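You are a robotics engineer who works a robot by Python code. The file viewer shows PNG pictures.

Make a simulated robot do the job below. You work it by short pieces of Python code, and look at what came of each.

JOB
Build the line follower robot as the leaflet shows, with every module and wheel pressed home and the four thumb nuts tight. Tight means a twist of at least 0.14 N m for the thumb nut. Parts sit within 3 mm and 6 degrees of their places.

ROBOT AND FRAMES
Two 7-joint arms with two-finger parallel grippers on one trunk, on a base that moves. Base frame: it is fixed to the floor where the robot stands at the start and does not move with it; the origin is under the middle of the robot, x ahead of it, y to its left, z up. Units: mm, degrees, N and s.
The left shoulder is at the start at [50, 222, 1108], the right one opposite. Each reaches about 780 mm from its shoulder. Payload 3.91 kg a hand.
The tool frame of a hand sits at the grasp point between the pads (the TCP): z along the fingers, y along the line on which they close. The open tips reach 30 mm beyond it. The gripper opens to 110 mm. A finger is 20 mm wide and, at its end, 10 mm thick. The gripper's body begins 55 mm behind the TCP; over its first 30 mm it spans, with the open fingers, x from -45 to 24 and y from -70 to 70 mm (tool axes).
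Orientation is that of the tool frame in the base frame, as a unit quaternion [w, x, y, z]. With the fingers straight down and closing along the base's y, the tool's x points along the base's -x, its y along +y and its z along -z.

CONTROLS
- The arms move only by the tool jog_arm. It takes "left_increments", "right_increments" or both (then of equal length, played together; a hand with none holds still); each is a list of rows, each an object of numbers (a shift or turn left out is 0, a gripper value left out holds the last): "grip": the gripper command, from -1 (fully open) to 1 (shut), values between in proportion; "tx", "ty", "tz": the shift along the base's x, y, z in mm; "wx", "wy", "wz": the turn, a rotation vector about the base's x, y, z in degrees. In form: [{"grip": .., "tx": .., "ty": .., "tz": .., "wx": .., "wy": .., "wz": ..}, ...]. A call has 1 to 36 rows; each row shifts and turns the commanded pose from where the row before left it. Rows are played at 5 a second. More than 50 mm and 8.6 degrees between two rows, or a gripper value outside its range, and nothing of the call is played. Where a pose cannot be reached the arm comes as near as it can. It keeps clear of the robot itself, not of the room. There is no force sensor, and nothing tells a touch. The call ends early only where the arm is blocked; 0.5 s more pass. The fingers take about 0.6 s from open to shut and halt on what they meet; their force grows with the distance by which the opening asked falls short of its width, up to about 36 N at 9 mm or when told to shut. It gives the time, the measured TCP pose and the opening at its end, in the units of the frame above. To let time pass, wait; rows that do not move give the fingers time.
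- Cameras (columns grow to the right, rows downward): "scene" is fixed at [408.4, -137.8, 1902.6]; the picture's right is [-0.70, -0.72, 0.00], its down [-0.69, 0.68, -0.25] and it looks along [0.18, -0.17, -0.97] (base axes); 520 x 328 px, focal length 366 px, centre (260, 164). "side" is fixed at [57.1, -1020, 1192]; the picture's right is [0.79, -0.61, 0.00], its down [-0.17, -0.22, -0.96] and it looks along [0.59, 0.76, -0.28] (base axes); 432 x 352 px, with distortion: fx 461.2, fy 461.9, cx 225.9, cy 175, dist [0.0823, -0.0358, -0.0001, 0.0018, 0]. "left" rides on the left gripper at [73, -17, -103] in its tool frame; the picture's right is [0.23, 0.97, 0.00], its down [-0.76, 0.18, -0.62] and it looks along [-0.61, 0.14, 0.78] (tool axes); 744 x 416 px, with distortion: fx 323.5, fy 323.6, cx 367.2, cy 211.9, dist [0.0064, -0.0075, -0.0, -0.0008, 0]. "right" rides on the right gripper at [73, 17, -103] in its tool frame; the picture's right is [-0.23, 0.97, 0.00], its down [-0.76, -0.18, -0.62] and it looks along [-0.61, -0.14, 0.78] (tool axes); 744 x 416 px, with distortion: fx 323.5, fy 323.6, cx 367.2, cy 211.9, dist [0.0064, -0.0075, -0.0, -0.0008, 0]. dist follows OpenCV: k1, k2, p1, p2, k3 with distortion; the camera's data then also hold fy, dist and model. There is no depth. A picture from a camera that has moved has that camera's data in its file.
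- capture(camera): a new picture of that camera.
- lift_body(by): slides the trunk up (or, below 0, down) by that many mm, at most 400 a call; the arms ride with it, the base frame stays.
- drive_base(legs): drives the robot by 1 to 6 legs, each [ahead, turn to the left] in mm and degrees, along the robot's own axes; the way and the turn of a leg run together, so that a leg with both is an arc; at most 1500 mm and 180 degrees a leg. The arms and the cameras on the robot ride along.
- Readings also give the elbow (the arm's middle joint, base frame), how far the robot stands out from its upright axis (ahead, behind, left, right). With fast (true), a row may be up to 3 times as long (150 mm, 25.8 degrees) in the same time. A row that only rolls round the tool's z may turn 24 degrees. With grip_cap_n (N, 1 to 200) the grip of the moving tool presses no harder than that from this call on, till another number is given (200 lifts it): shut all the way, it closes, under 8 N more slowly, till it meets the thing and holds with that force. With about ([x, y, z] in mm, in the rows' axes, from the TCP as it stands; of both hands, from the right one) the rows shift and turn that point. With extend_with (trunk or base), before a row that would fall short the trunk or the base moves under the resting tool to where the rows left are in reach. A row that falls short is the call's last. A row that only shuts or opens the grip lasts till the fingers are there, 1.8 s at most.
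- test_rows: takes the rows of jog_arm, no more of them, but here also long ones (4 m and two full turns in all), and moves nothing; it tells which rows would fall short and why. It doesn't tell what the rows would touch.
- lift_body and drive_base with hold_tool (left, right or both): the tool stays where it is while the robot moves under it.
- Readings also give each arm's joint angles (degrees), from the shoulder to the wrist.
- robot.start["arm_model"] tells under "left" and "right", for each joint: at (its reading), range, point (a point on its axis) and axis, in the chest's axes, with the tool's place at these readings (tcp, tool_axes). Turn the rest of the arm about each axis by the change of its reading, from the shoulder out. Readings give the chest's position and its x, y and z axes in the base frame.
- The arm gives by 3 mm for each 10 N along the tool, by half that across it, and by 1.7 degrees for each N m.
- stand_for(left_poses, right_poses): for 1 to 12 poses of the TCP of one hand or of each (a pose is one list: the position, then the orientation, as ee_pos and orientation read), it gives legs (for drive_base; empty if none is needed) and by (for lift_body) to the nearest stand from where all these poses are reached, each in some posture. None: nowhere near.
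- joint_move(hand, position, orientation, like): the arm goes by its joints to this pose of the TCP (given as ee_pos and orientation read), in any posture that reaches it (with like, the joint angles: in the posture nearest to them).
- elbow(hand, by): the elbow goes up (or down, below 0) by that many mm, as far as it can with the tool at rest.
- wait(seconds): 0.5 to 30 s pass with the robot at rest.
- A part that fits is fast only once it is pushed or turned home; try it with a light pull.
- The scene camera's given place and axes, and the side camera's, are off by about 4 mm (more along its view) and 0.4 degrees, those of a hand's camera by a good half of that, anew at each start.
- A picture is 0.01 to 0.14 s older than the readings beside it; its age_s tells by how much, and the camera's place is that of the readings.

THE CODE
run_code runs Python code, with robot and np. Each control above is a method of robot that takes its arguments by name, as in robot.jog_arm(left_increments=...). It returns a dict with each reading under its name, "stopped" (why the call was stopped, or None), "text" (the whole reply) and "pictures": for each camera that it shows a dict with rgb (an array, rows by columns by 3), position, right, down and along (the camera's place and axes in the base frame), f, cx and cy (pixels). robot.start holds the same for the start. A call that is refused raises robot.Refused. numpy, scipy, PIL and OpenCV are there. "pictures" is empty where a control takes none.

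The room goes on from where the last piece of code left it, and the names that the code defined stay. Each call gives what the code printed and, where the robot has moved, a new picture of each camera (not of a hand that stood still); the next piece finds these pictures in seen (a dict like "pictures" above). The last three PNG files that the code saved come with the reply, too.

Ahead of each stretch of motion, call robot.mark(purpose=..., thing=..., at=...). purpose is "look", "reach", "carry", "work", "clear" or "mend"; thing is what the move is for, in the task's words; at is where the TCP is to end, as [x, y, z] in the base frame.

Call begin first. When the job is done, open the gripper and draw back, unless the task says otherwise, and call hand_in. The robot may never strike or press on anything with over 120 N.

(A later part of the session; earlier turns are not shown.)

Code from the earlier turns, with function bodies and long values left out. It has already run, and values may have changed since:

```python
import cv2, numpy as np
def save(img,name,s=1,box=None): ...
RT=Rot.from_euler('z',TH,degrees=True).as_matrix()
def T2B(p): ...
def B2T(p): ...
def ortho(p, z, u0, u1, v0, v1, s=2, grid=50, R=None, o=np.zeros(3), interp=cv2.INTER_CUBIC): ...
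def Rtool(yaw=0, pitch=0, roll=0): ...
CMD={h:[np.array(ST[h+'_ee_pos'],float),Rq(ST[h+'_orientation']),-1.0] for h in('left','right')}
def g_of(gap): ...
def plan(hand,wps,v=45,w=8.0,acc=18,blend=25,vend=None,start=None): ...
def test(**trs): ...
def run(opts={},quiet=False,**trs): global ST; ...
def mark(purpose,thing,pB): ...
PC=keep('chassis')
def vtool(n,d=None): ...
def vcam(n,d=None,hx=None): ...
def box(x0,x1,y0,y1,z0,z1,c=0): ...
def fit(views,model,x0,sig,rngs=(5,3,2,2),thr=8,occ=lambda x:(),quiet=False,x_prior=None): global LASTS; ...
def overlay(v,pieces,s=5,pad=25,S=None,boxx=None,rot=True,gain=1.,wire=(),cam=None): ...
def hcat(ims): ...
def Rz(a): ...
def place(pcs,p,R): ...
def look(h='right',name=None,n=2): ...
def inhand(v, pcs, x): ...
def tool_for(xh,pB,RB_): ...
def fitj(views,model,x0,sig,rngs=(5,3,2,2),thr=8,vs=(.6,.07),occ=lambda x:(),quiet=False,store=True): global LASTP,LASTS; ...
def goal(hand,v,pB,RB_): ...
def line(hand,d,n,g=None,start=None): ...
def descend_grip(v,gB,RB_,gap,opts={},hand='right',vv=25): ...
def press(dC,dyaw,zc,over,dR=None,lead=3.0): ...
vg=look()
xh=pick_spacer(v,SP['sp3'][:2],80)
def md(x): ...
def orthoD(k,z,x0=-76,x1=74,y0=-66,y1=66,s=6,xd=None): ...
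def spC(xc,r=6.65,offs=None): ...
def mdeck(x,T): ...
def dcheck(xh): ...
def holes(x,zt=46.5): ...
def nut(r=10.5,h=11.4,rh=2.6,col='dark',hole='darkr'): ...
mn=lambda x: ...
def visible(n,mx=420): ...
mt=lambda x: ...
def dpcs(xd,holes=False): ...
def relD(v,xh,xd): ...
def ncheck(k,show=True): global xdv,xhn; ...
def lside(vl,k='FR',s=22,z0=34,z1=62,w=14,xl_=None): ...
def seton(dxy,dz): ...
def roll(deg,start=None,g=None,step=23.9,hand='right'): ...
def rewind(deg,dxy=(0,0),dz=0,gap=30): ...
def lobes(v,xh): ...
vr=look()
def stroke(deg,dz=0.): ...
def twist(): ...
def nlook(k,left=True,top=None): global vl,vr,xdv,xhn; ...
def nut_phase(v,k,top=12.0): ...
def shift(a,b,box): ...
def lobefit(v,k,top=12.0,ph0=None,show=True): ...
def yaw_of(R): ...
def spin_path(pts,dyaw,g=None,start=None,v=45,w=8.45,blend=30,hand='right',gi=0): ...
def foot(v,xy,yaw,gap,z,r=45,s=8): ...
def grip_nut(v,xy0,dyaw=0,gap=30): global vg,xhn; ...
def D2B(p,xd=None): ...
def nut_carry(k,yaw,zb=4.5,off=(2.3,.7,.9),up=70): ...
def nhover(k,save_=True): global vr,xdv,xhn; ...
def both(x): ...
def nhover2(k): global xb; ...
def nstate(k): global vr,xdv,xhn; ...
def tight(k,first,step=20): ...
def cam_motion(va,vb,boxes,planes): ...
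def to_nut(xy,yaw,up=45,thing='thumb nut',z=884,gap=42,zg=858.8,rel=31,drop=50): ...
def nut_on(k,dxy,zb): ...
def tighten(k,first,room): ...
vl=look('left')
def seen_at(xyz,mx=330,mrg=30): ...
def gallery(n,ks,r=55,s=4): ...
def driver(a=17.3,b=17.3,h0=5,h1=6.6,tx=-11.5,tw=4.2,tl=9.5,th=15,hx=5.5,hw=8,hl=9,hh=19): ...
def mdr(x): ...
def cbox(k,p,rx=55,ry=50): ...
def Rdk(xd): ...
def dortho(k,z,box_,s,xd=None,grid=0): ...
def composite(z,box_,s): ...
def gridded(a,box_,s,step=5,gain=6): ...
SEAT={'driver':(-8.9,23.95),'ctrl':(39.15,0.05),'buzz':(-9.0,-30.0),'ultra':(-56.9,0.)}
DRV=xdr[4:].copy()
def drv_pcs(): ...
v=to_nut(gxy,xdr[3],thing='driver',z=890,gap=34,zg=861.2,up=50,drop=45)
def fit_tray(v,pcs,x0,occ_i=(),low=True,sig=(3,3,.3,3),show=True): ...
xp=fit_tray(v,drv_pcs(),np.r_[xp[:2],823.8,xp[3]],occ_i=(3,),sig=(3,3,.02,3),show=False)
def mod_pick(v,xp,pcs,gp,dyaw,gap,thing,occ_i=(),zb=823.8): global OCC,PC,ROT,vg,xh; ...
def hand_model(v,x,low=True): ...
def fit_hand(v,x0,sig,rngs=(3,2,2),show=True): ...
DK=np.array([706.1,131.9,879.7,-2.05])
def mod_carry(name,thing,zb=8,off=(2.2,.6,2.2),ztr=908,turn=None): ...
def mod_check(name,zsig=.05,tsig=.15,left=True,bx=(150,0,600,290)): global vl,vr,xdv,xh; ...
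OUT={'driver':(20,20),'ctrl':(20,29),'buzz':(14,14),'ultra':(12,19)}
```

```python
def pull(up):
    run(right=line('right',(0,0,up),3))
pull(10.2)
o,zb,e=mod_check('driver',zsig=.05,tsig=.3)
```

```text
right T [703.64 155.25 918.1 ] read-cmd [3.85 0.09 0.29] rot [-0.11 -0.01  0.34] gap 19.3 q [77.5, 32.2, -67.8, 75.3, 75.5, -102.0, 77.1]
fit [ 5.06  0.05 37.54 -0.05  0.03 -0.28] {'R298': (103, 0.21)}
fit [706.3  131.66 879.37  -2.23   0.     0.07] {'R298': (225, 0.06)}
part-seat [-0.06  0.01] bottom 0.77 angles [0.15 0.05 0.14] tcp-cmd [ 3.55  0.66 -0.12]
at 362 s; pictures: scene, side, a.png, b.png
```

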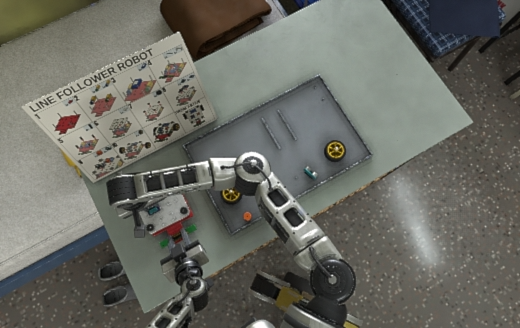

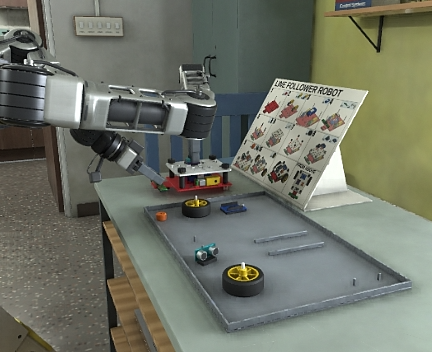

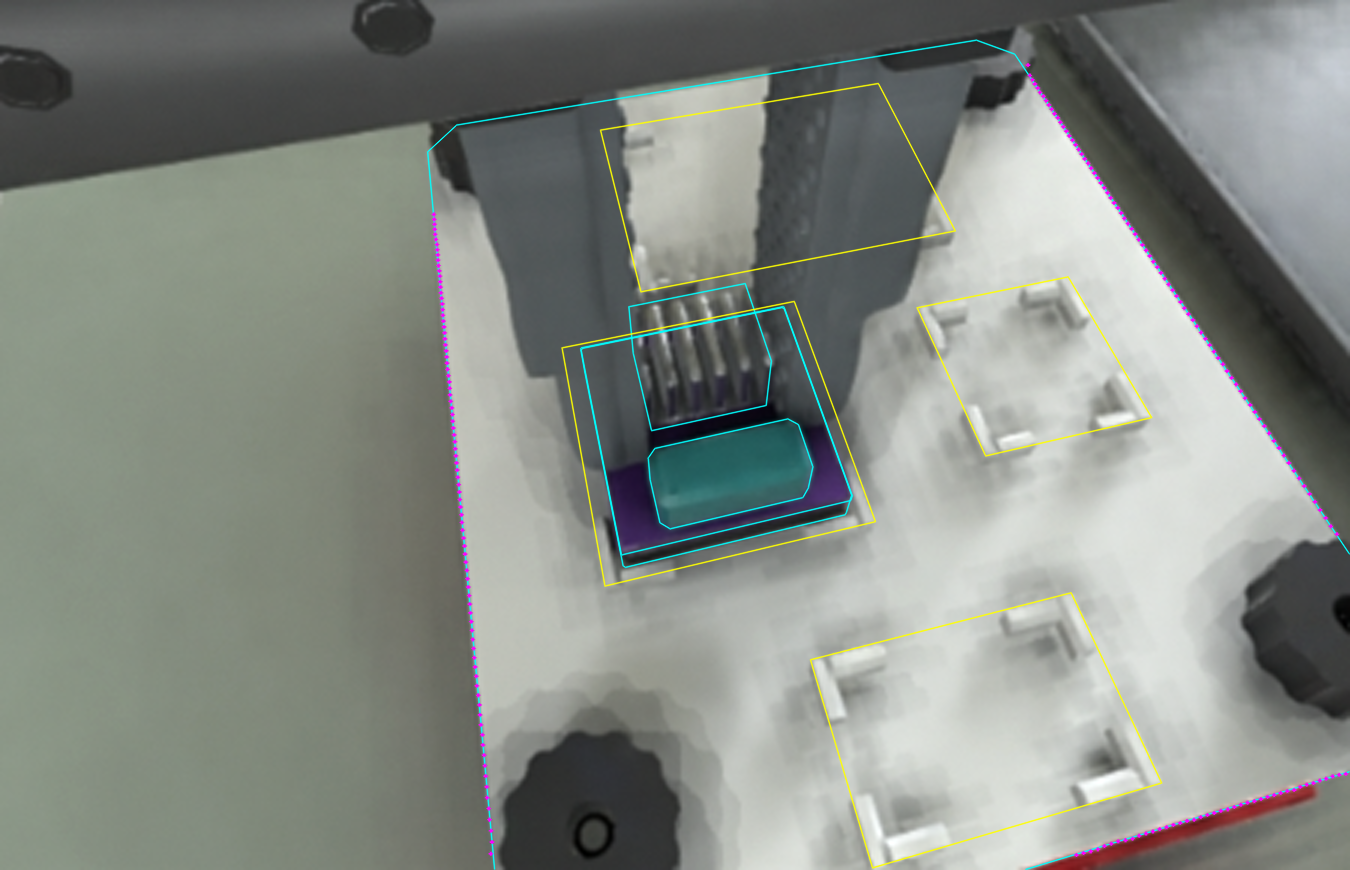

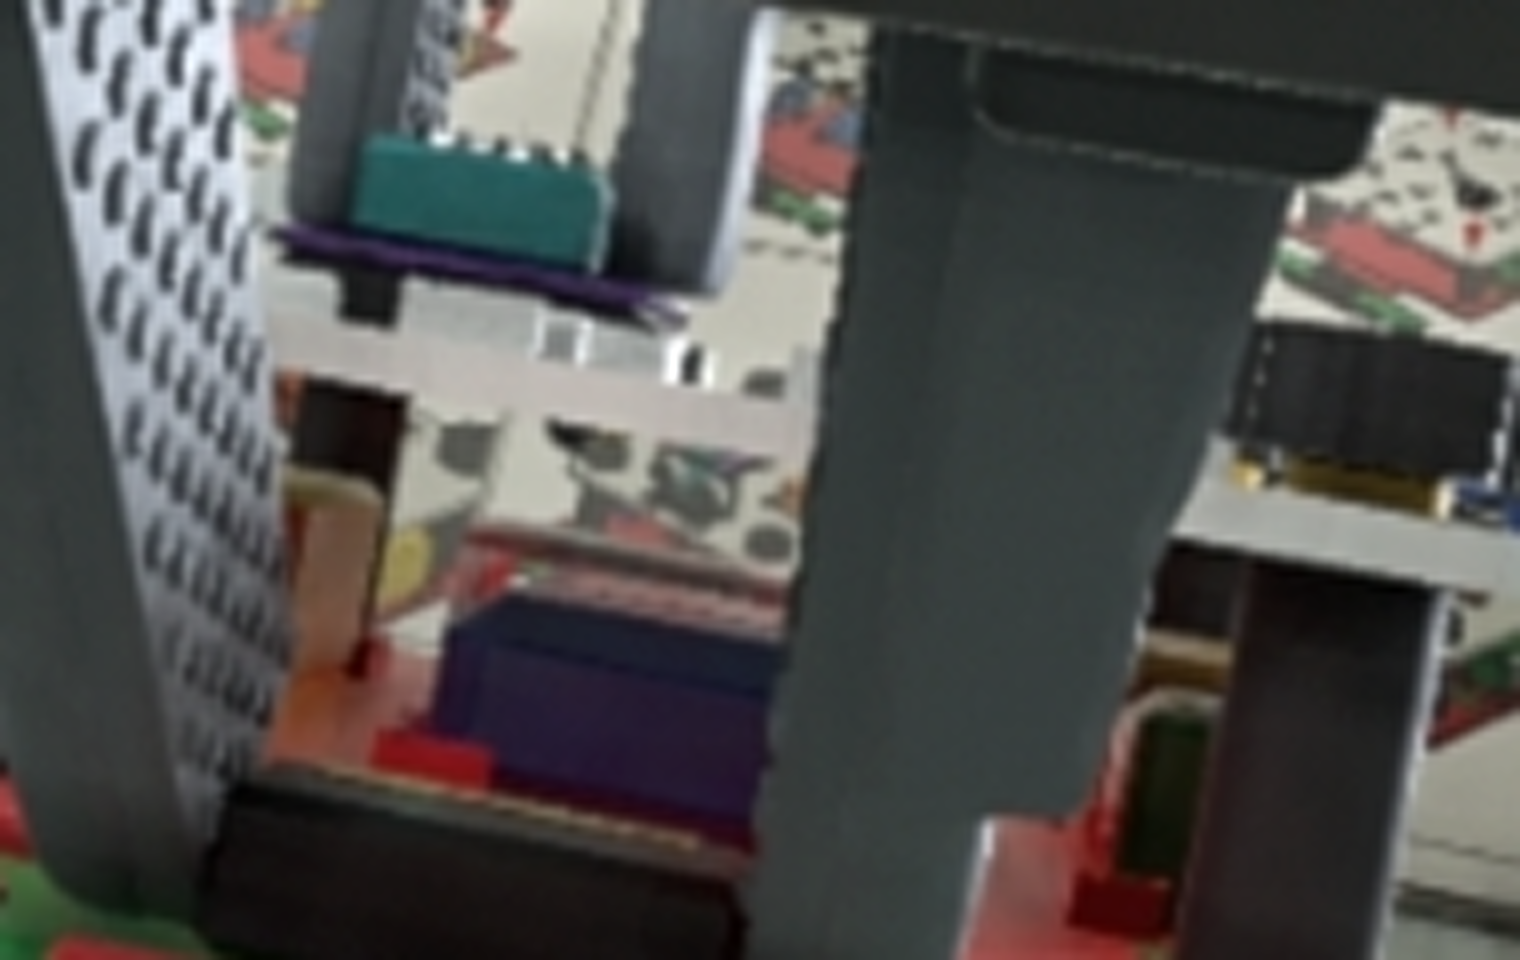

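```python
run(right=line('right',(0,0,2.2),1))
o,zb,e=mod_check('driver',zsig=.05,tsig=.3)
print(shift('L299',vl,(335,165,390,200)),shift('L299',vl,(355,225,395,255)))
```

```text
right T [701.51 156.66 922.  ] read-cmd [1.73 1.5  1.99] rot [-0.02  0.23  0.46] gap 19.3 q [77.9, 32.1, -67.5, 75.1, 75.8, -102.5, 77.0]
fit [ 5.02  0.09 37.54 -0.1  -0.13 -0.26] {'R300': (98, 0.22)}
fit [705.44 131.45 878.97  -1.9    0.01   0.08] {'R300': (225, 0.07)}
part-seat [-0.82  0.49] bottom 5.81 angles [-0.05 -0.01 -0.18] tcp-cmd [1.91 0.77 2.3 ]
[ 0.34 -0.23] [-0.14  0.67]
at 362 s; pictures: scene, right, side, a.png, b.png
```

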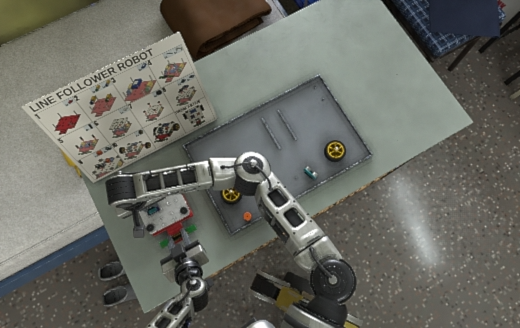

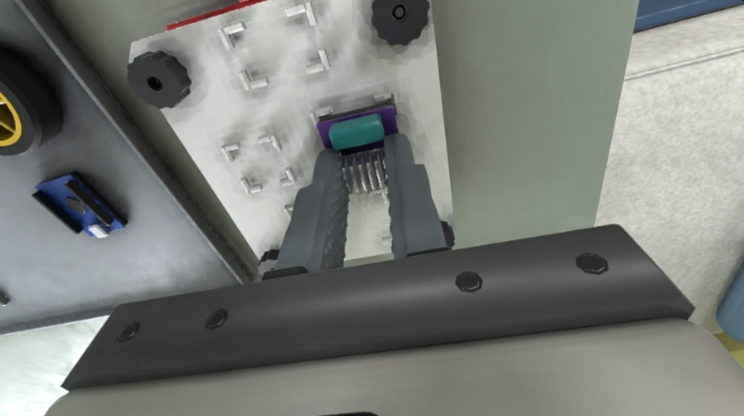

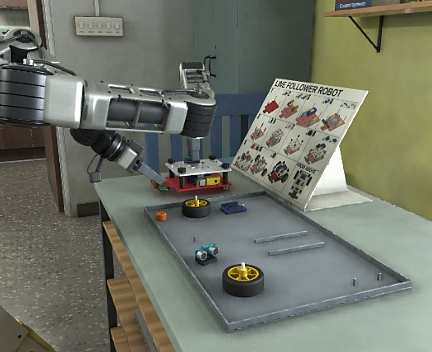

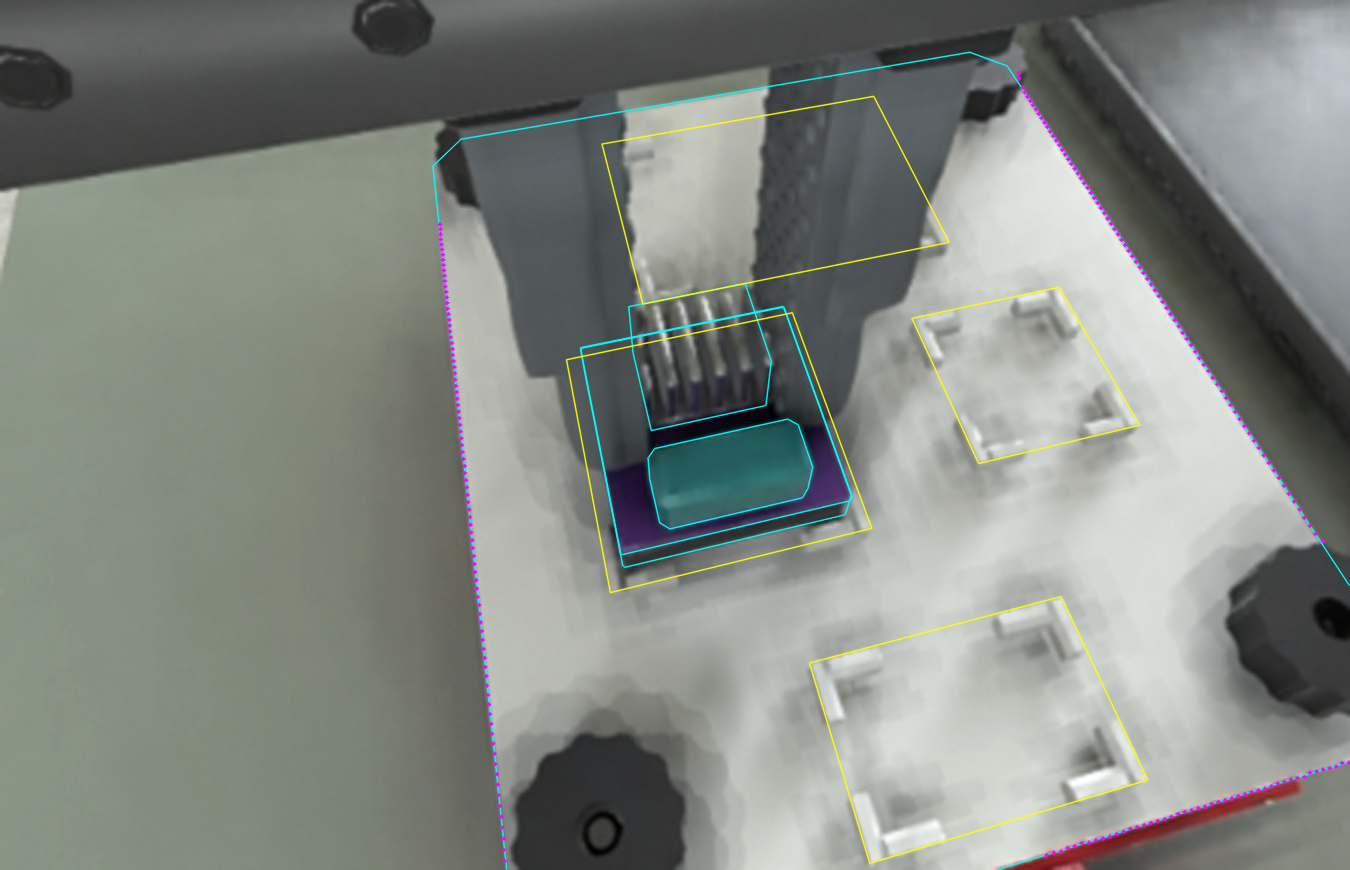

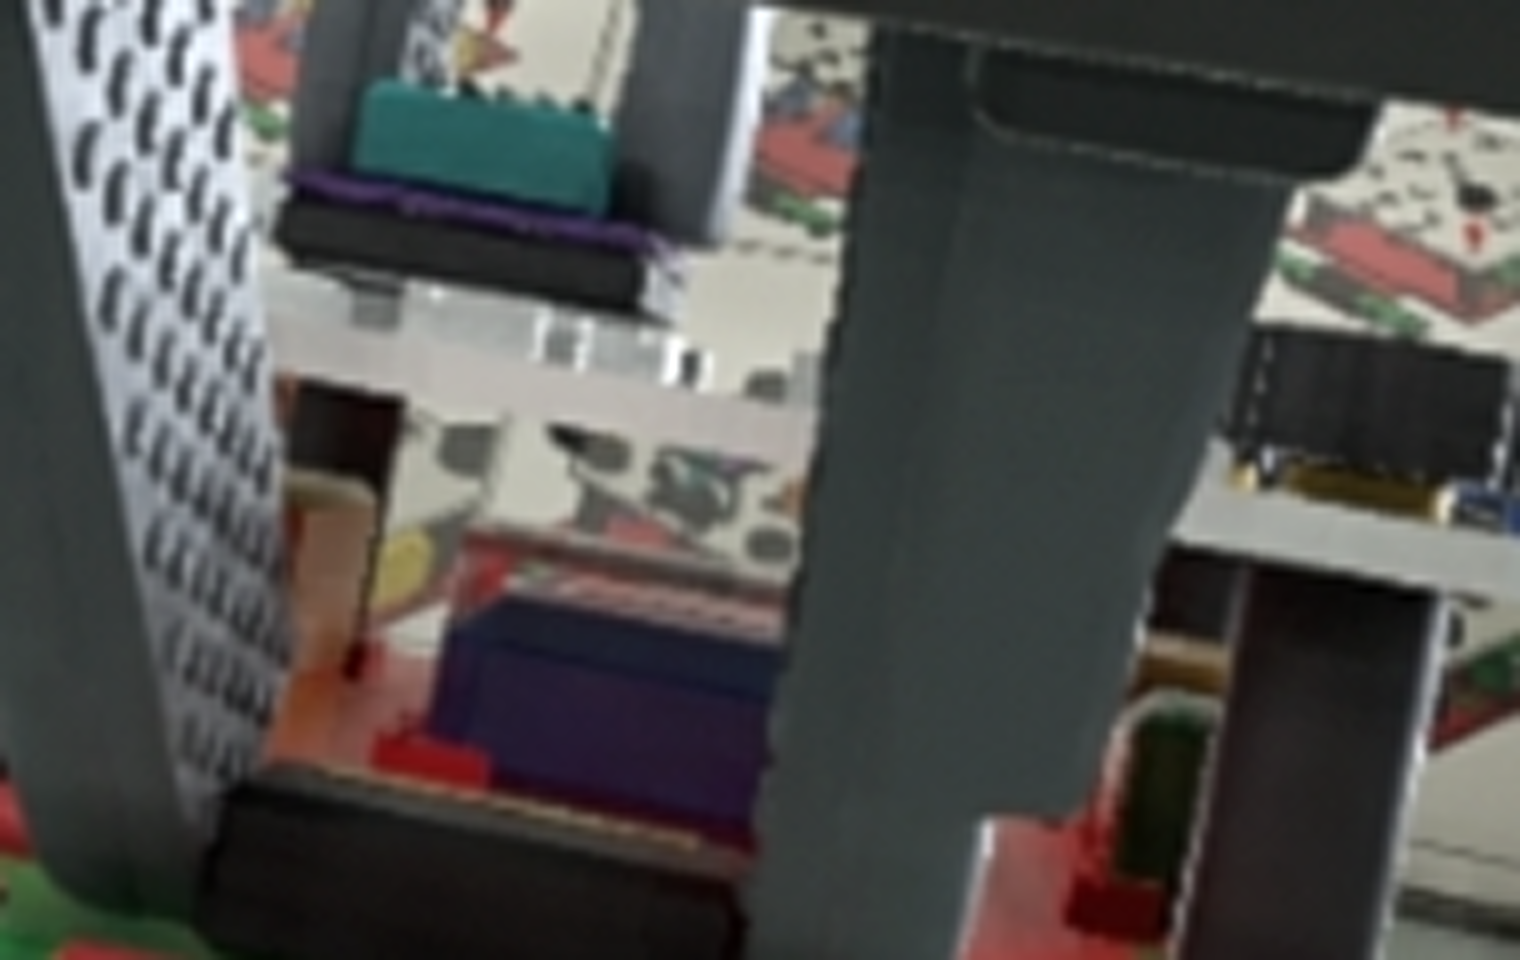

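```python
mark('mend','motor driver',CMD['right'][0]-[0,0,5])
press((0.5,-0.3),0.1,5.2,11.0,lead=1.0)
o,zb,e=mod_check('driver',zsig=.05,tsig=.3)
```

```text
right T [703.5  156.15 917.9 ] read-cmd [ 3.23  1.31 14.09] rot [0.   0.   0.36] gap 19.3 q [77.2, 32.0, -67.6, 74.7, 75.2, -101.9, 76.7]
fit [ 5.03  0.04 37.54 -0.07 -0.09 -0.28] {'R302': (100, 0.22)}
fit [706.6  131.96 879.41  -1.89   0.01   0.08] {'R302': (226, 0.06)}
part-seat [-0.04 -0.01] bottom 0.86 angles [-0.06  0.22 -0.18] tcp-cmd [ 3.17  1.09 14.01]
at 364 s; pictures: scene, right, side, a.png, b.png
```

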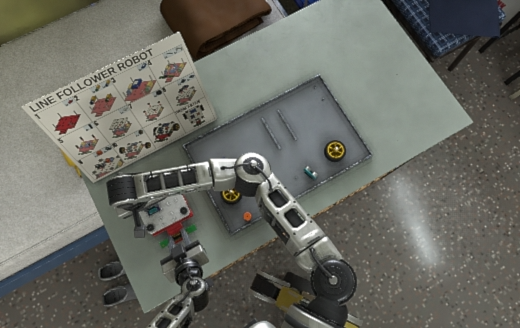

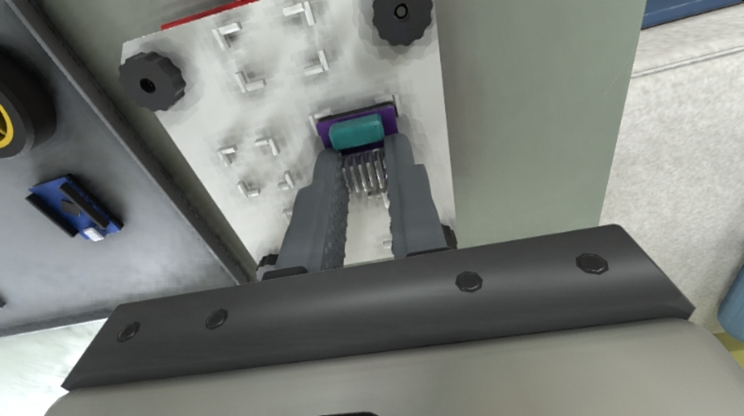

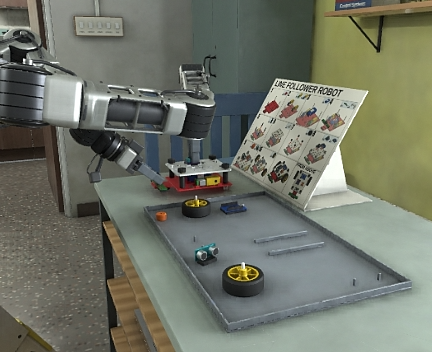

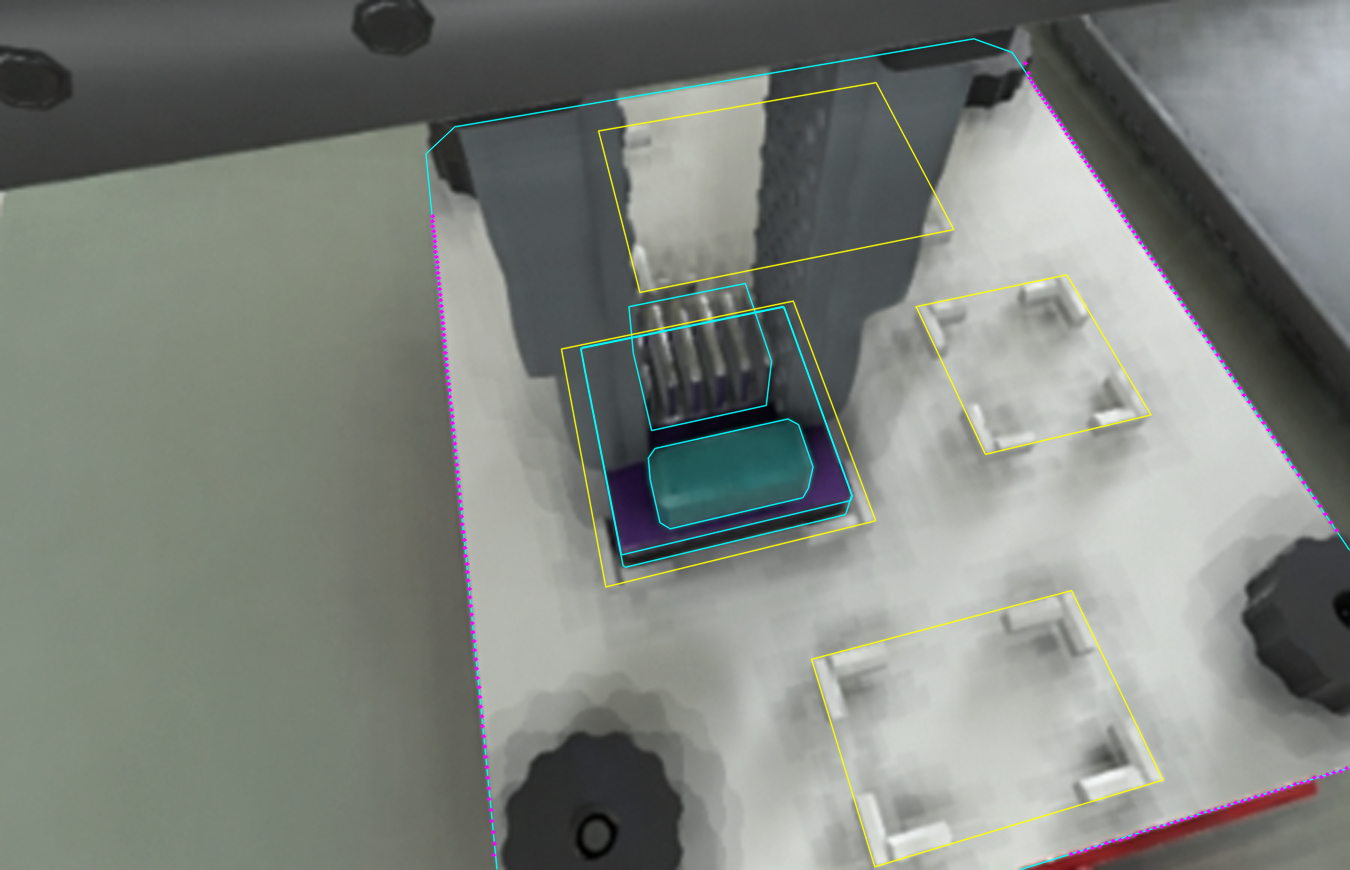

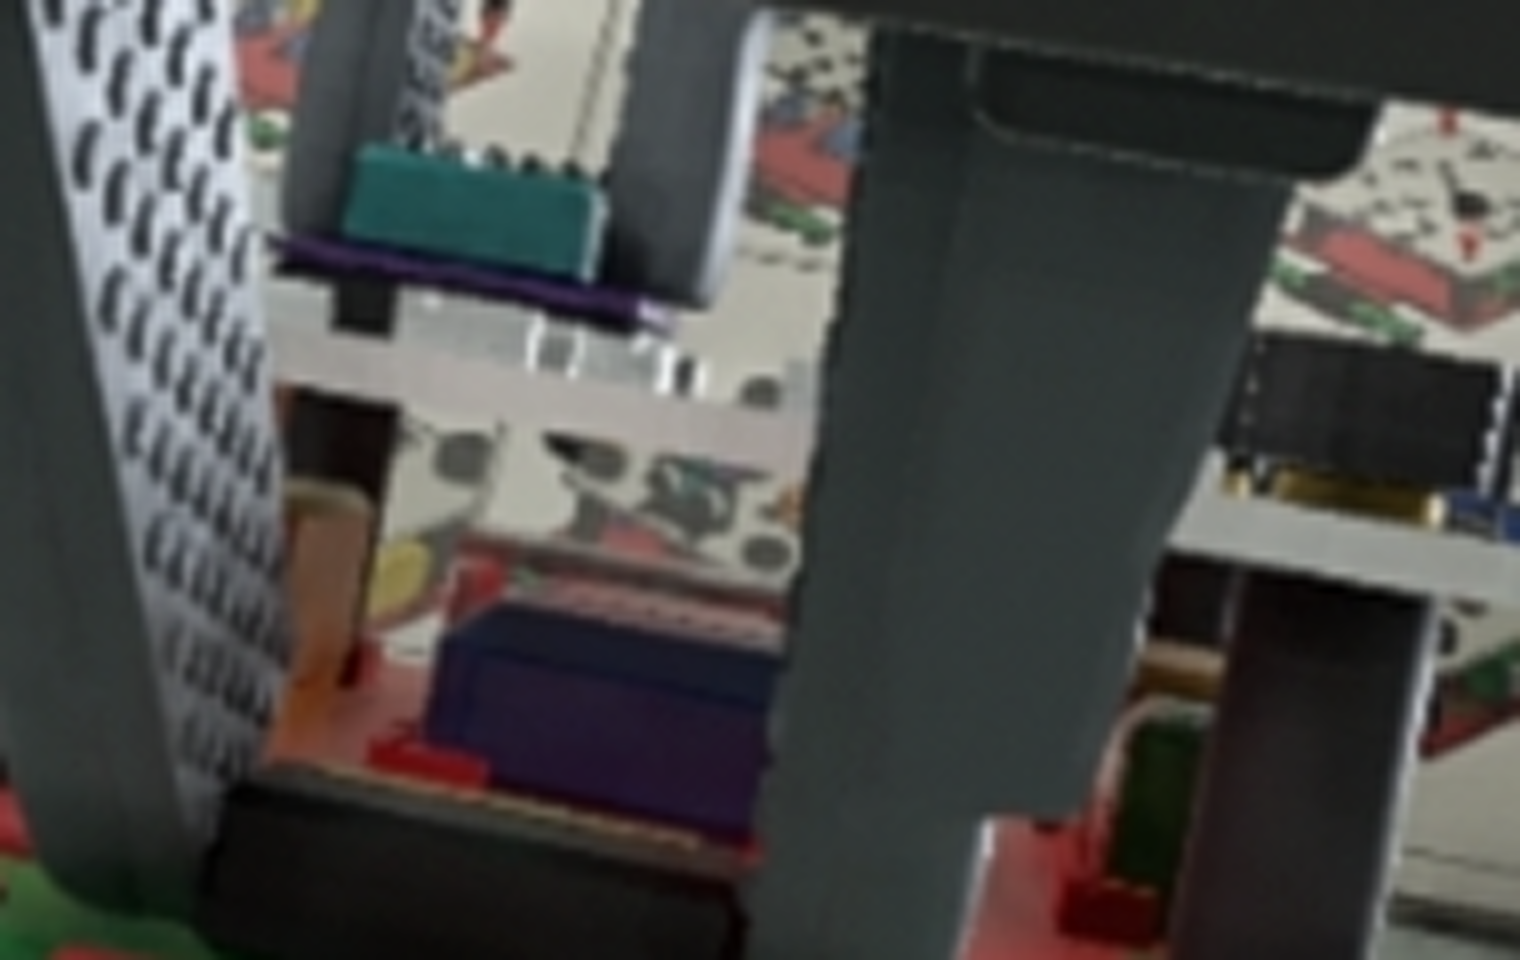

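```python
mark('work','motor driver',CMD['right'][0]+[0,0,14])
run(right=line('right',(0,0,13.9),4))
o,zb,e=mod_check('driver',zsig=.05,tsig=.3)
for k in('L295','L297','L299','L301','L303',vl): print(k,'battery',shift('L295',k,(335,165,390,200)),'leaflet',shift('L295',k,(135,145,205,205)),'FRnut',shift('L295',k,(238,200,275,232)))
```

```text
right T [704.09 155.88 918.  ] read-cmd [3.82 1.05 0.29] rot [0.   0.   0.36] gap 19.3 q [77.3, 32.1, -67.4, 75.0, 75.2, -102.2, 76.8]
fit [ 5.04  0.08 37.54 -0.06 -0.08 -0.35] {'R304': (97, 0.22)}
fit [706.97 132.11 879.12  -1.86   0.01   0.11] {'R304': (227, 0.06)}
part-seat [-0.05  0.  ] bottom 0.94 angles [-0.02  0.13 -0.11] tcp-cmd [ 3.61  1.23 -0.1 ]
L295 battery [ 0. -0.] leaflet [0. 0.] FRnut [0. 0.]
L297 battery [ 0.15 -0.65] leaflet [ 0.29 -0.87] FRnut [ 0.66 -0.78]
L299 battery [0.03 0.1 ] leaflet [0.05 0.16] FRnut [0.19 0.27]
L301 battery [ 0.41 -0.12] leaflet [-0.11 -0.33] FRnut [ 0.2  -0.32]
L303 battery [ 0.9  -0.83] leaflet [ 0.67 -1.17] FRnut [ 1.48 -1.16]
L305 battery [ 0.66 -0.08] leaflet [ 0.51 -0.46] FRnut [ 0.85 -0.23]
at 365 s; pictures: scene, side, a.png, b.png
```

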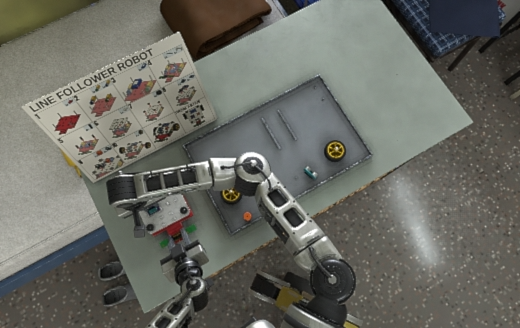

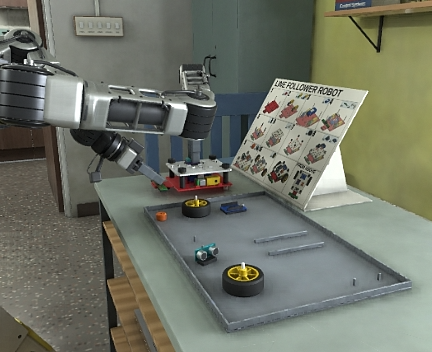

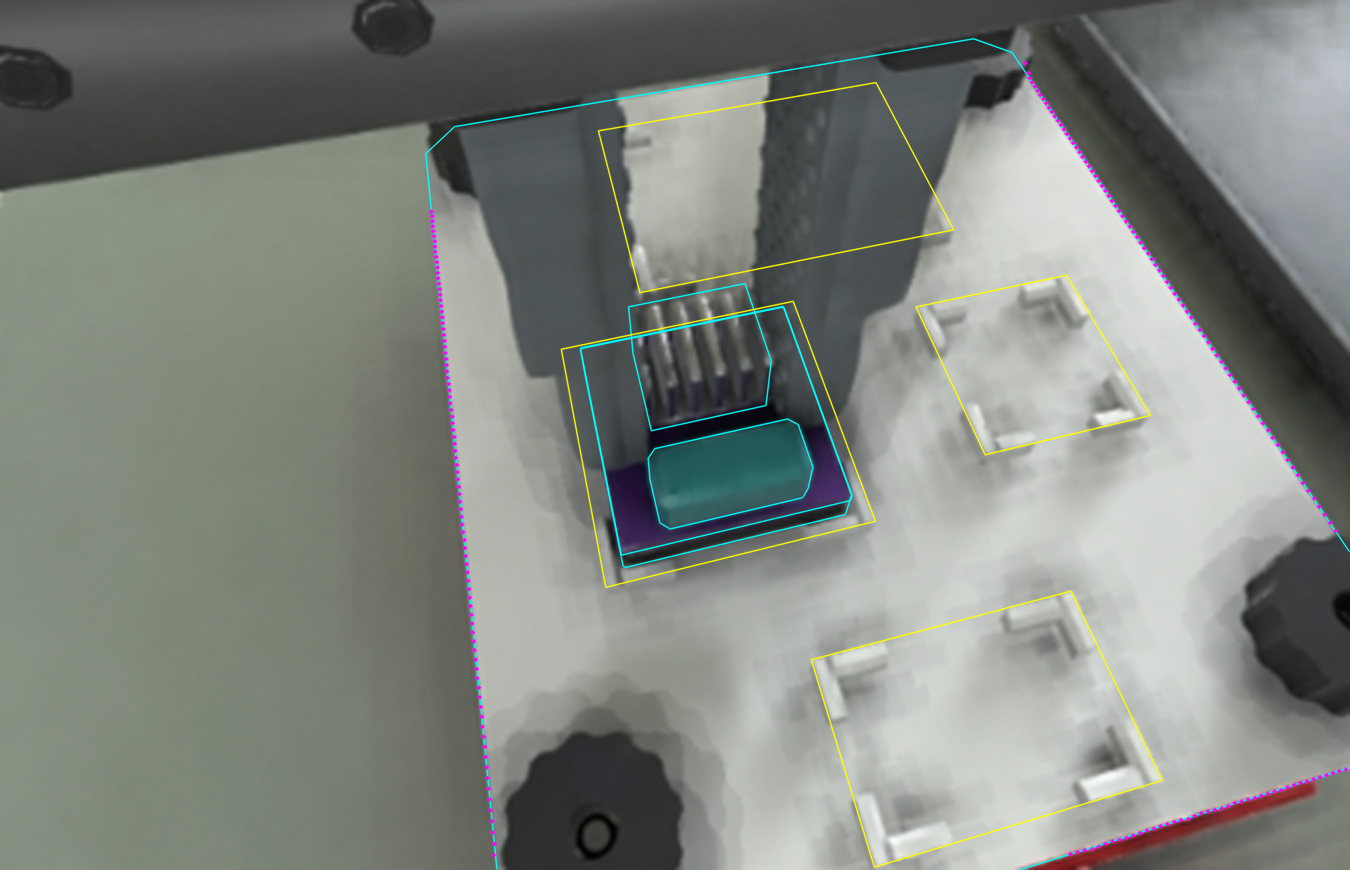

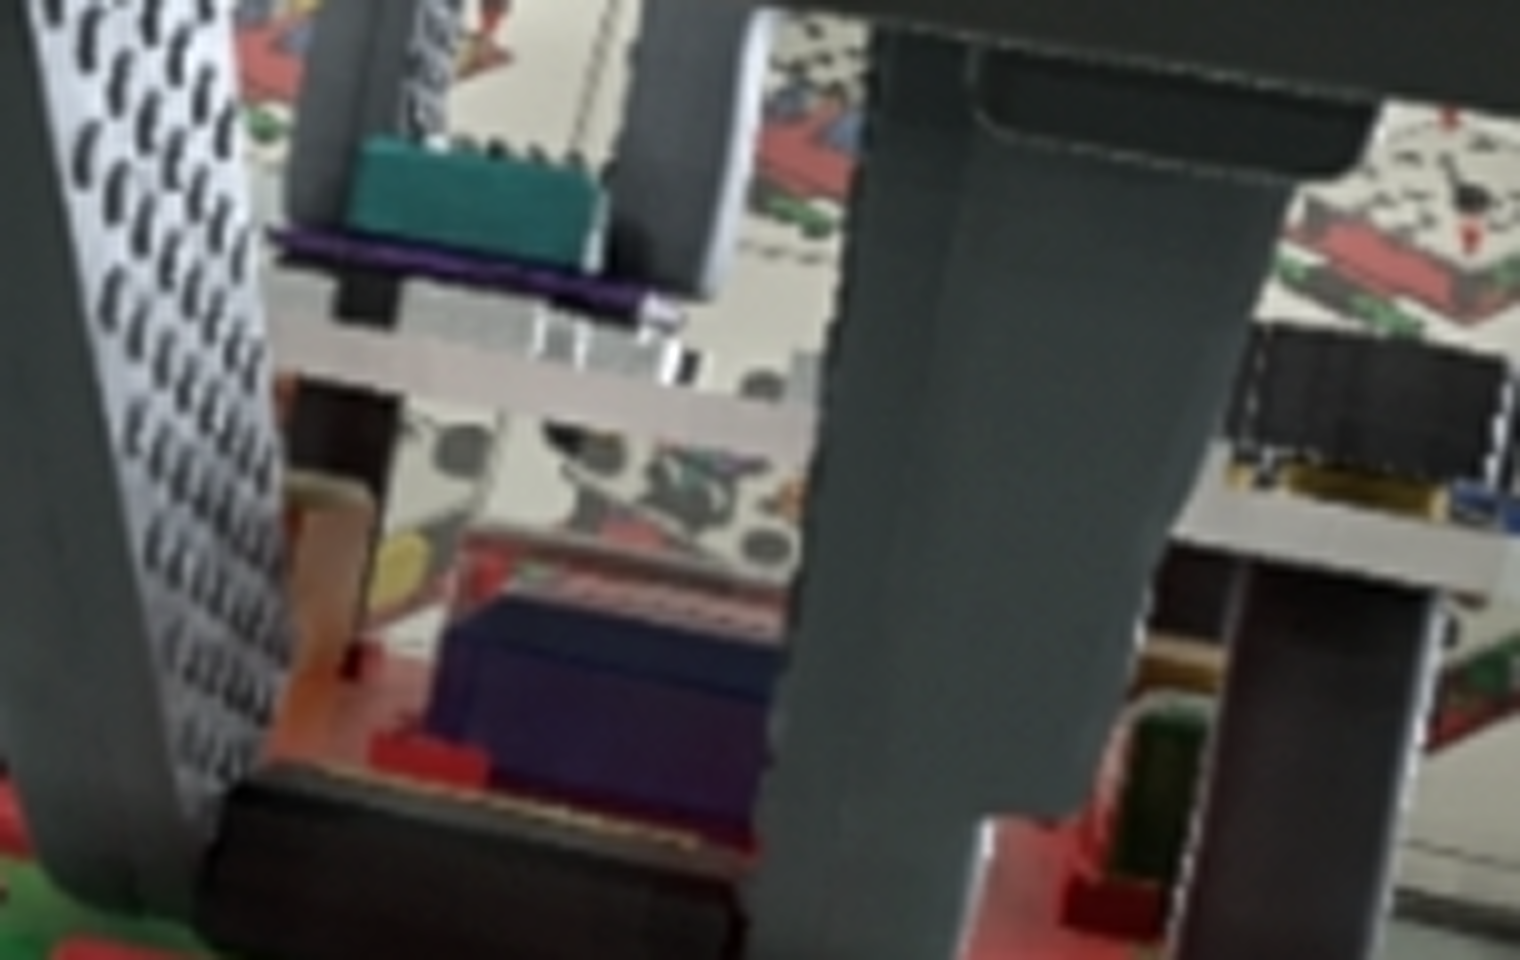

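```python
save(np.vstack([gallery('ctrl',['R131','R156','R207'],r=62,s=4),gallery('ctrl',['R154','R290','R304'],r=62,s=4)]),'a.png')
save(hcat([ortho(vcam(k),830.7,675,755,-105,-40,s=7,grid=10) for k in('R131','R156','R207')]),'b.png')
```

```text
at 365 s; pictures: a.png, b.png
```

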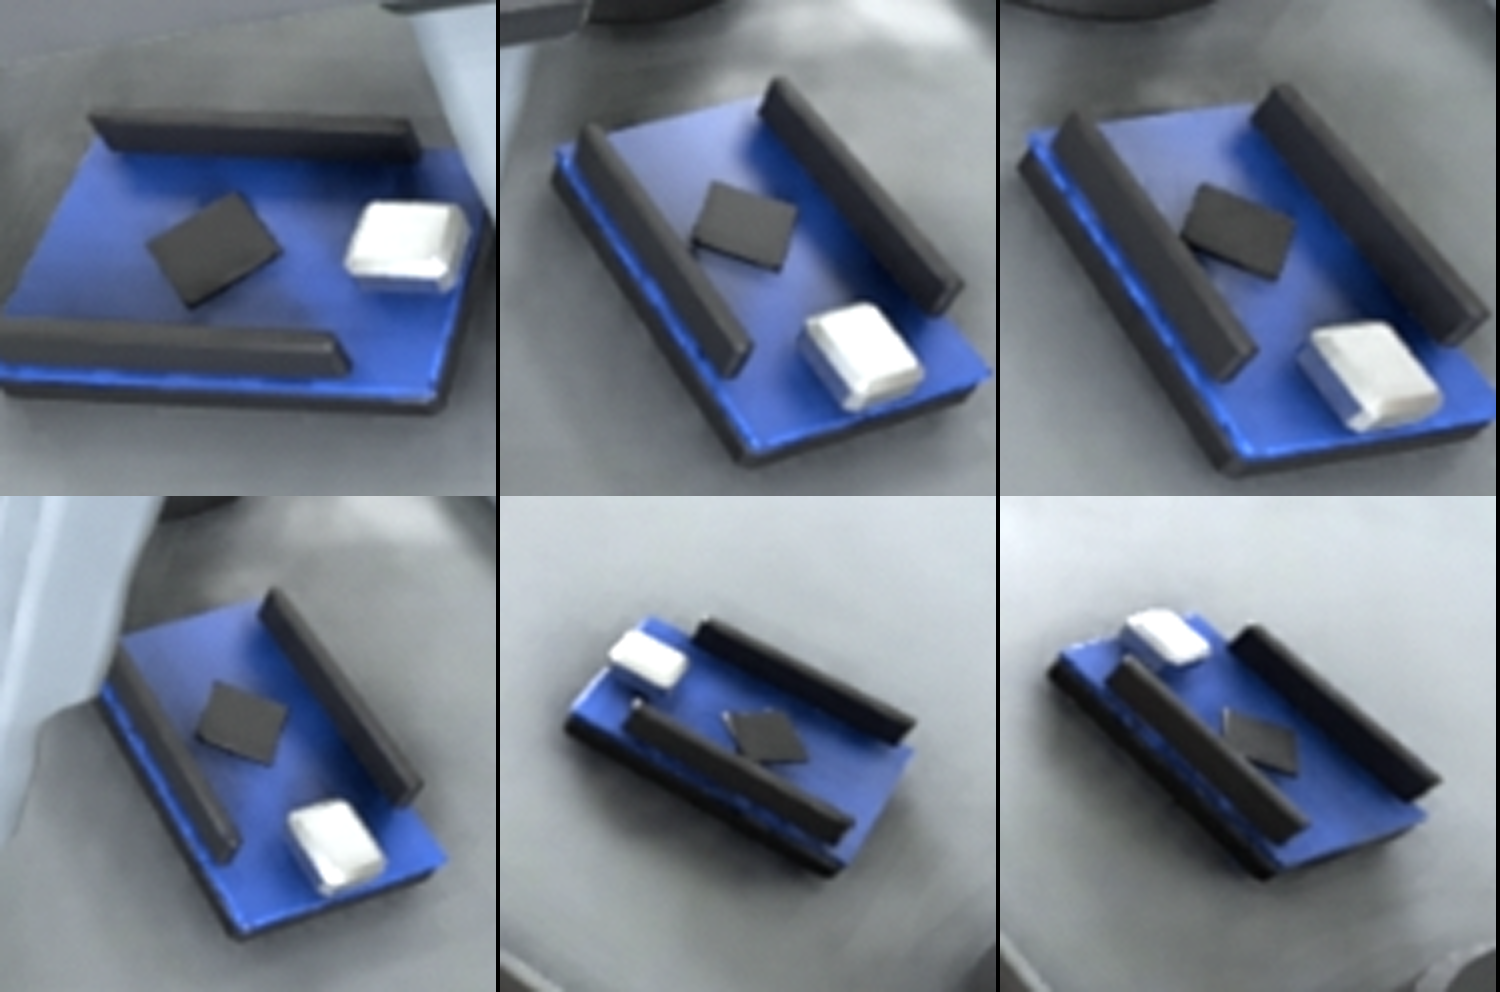

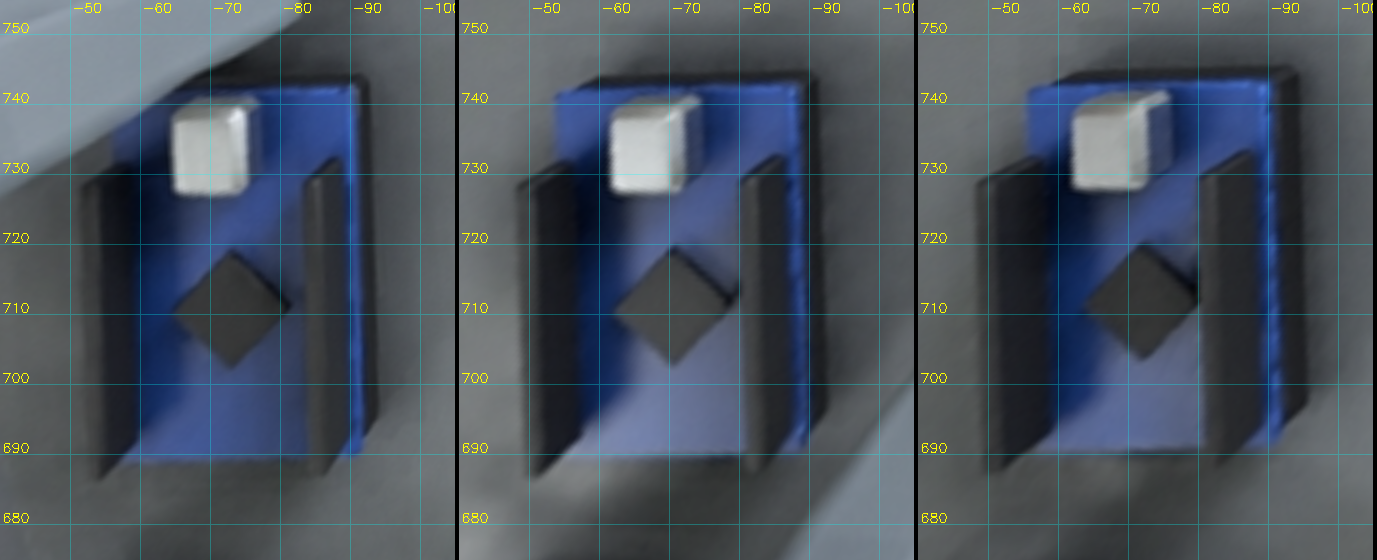

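```python
def ctrl(a=26,b=17,h0=5.3,h1=6.9,x0=-24,x1=16,yo=15.3,hh=14,ux0=14,ux1=25,uw=5,uh=12):
    return [(box(-a,a,-b,b,0,h1,.3),'dark'),(box(-a,a,-b,b,h0,h1,.1),'blue'),(box(x0,x1,yo-2.6,yo,h1,hh,.3),'dark'),(box(x0,x1,-yo,-yo+2.6,h1,hh,.3),'dark'),(box(ux0,ux1,-uw,uw,h1,uh,1.),'light')]
def mct(x):
    P=place(ctrl(*x[4:16]),T2B(x[:3]),RT@Rz(x[3]));z=x[2]+1.5;P[0]=(P[0][0],'dark',lambda X:X[2]<z);return P
vsC=['R131','R156','R207','R154','R290','R304']
xct=fitj(vsC,lambda x,T:mct(x),[716.3,-73.5,823.7,1.5,26,17,5.3,6.9,-24,16,15.3,14,14,25,5,12],[3,3,.2,3,.3,.3,.5,.5,1,1,1,2,1,1,1,1],rngs=(6,4,3,2,2),store=False)
save(np.vstack([hcat([overlay(k,LASTP[k],s=4,boxx=cbox(k,(716,-73,832),65,55),gain=1.3,S=LASTS[k]) for k in ks]) for ks in(vsC[:3],vsC[3:])]),'b.png')
CT=xct[4:]
def leave_to(xy,yaw,thing,z,gap,zg,rel,dz=-1.8,up=50,drop=45,turn=None):
    p0,R0,g0=CMD['right'];p0=p0+[0,0,dz];hov=T2B((xy[0]-1.8,xy[1],z));tr=[(p0,R0,g0),(p0,R0,g_of(rel))]
    tr+=plan('right',[(p0+[0,0,16],R0,g_of(rel))],v=10,acc=8,vend=10,start=tr[-1])
    tr+=spin_path([p0+[0,0,up],hov+[0,0,drop],hov],(yaw-yaw_of(R0)+180)%360-180 if turn is None else turn,g=g_of(gap),start=tr[-1],gi=2)
    t=test(right=tr)['text'];print(t,len(tr));assert 'every row' in t
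    mark('reach',thing,T2B((xy[0],xy[1],zg)));run(right=tr);return look()
v=leave_to(xct[:2],xct[3],'controller',885,46,861,27)
xp=fit_tray(v,ctrl(*CT),np.r_[xct[:2],823.7,xct[3]],sig=(3,3,.02,3))
```

```text
fitj [716.32 -73.88 823.67   1.68  26.06  15.73   4.83   6.88 -22.9   16.82  17.9   13.64  15.04  24.68   3.9   14.99] {'R131': (174, 0.12, array([ 0.97,  0.84, -0.3 ,  0.01, -0.02,  0.01])), 'R156': (192, 0.15, array([ 0.02, -0.1 , -0.28,  0.01,  0.02, -0.02])), 'R207': (209, 0.14, array([-0.11,  0.07,  0.03,  0.01,  0.01,  0.  ])), 'R154': (142, 0.14, array([-0.07, -0.16, -0.81, -0.01,  0.01, -0.01])), 'R290': (98, 0.16, array([ 0.27, -0.5 ,  0.65, -0.04,  0.01,  0.02])), 'R304': (106, 0.2, array([-1.3 , -0.03,  1.46, -0.08,  0.03, -0.04]))}
every row is in reach 14
right T [717.61 -72.56 886.5 ] read-cmd [3.08 1.31 1.5 ] rot [-0.03  0.23  0.16] gap 46.2 q [69.3, 73.3, -69.9, 99.7, 84.4, -91.4, 58.7]
fit [716.74 -74.57 823.7    1.23] {'R306': (85, 0.21)}
at 368 s; pictures: scene, right, side, b.png, a.png
```

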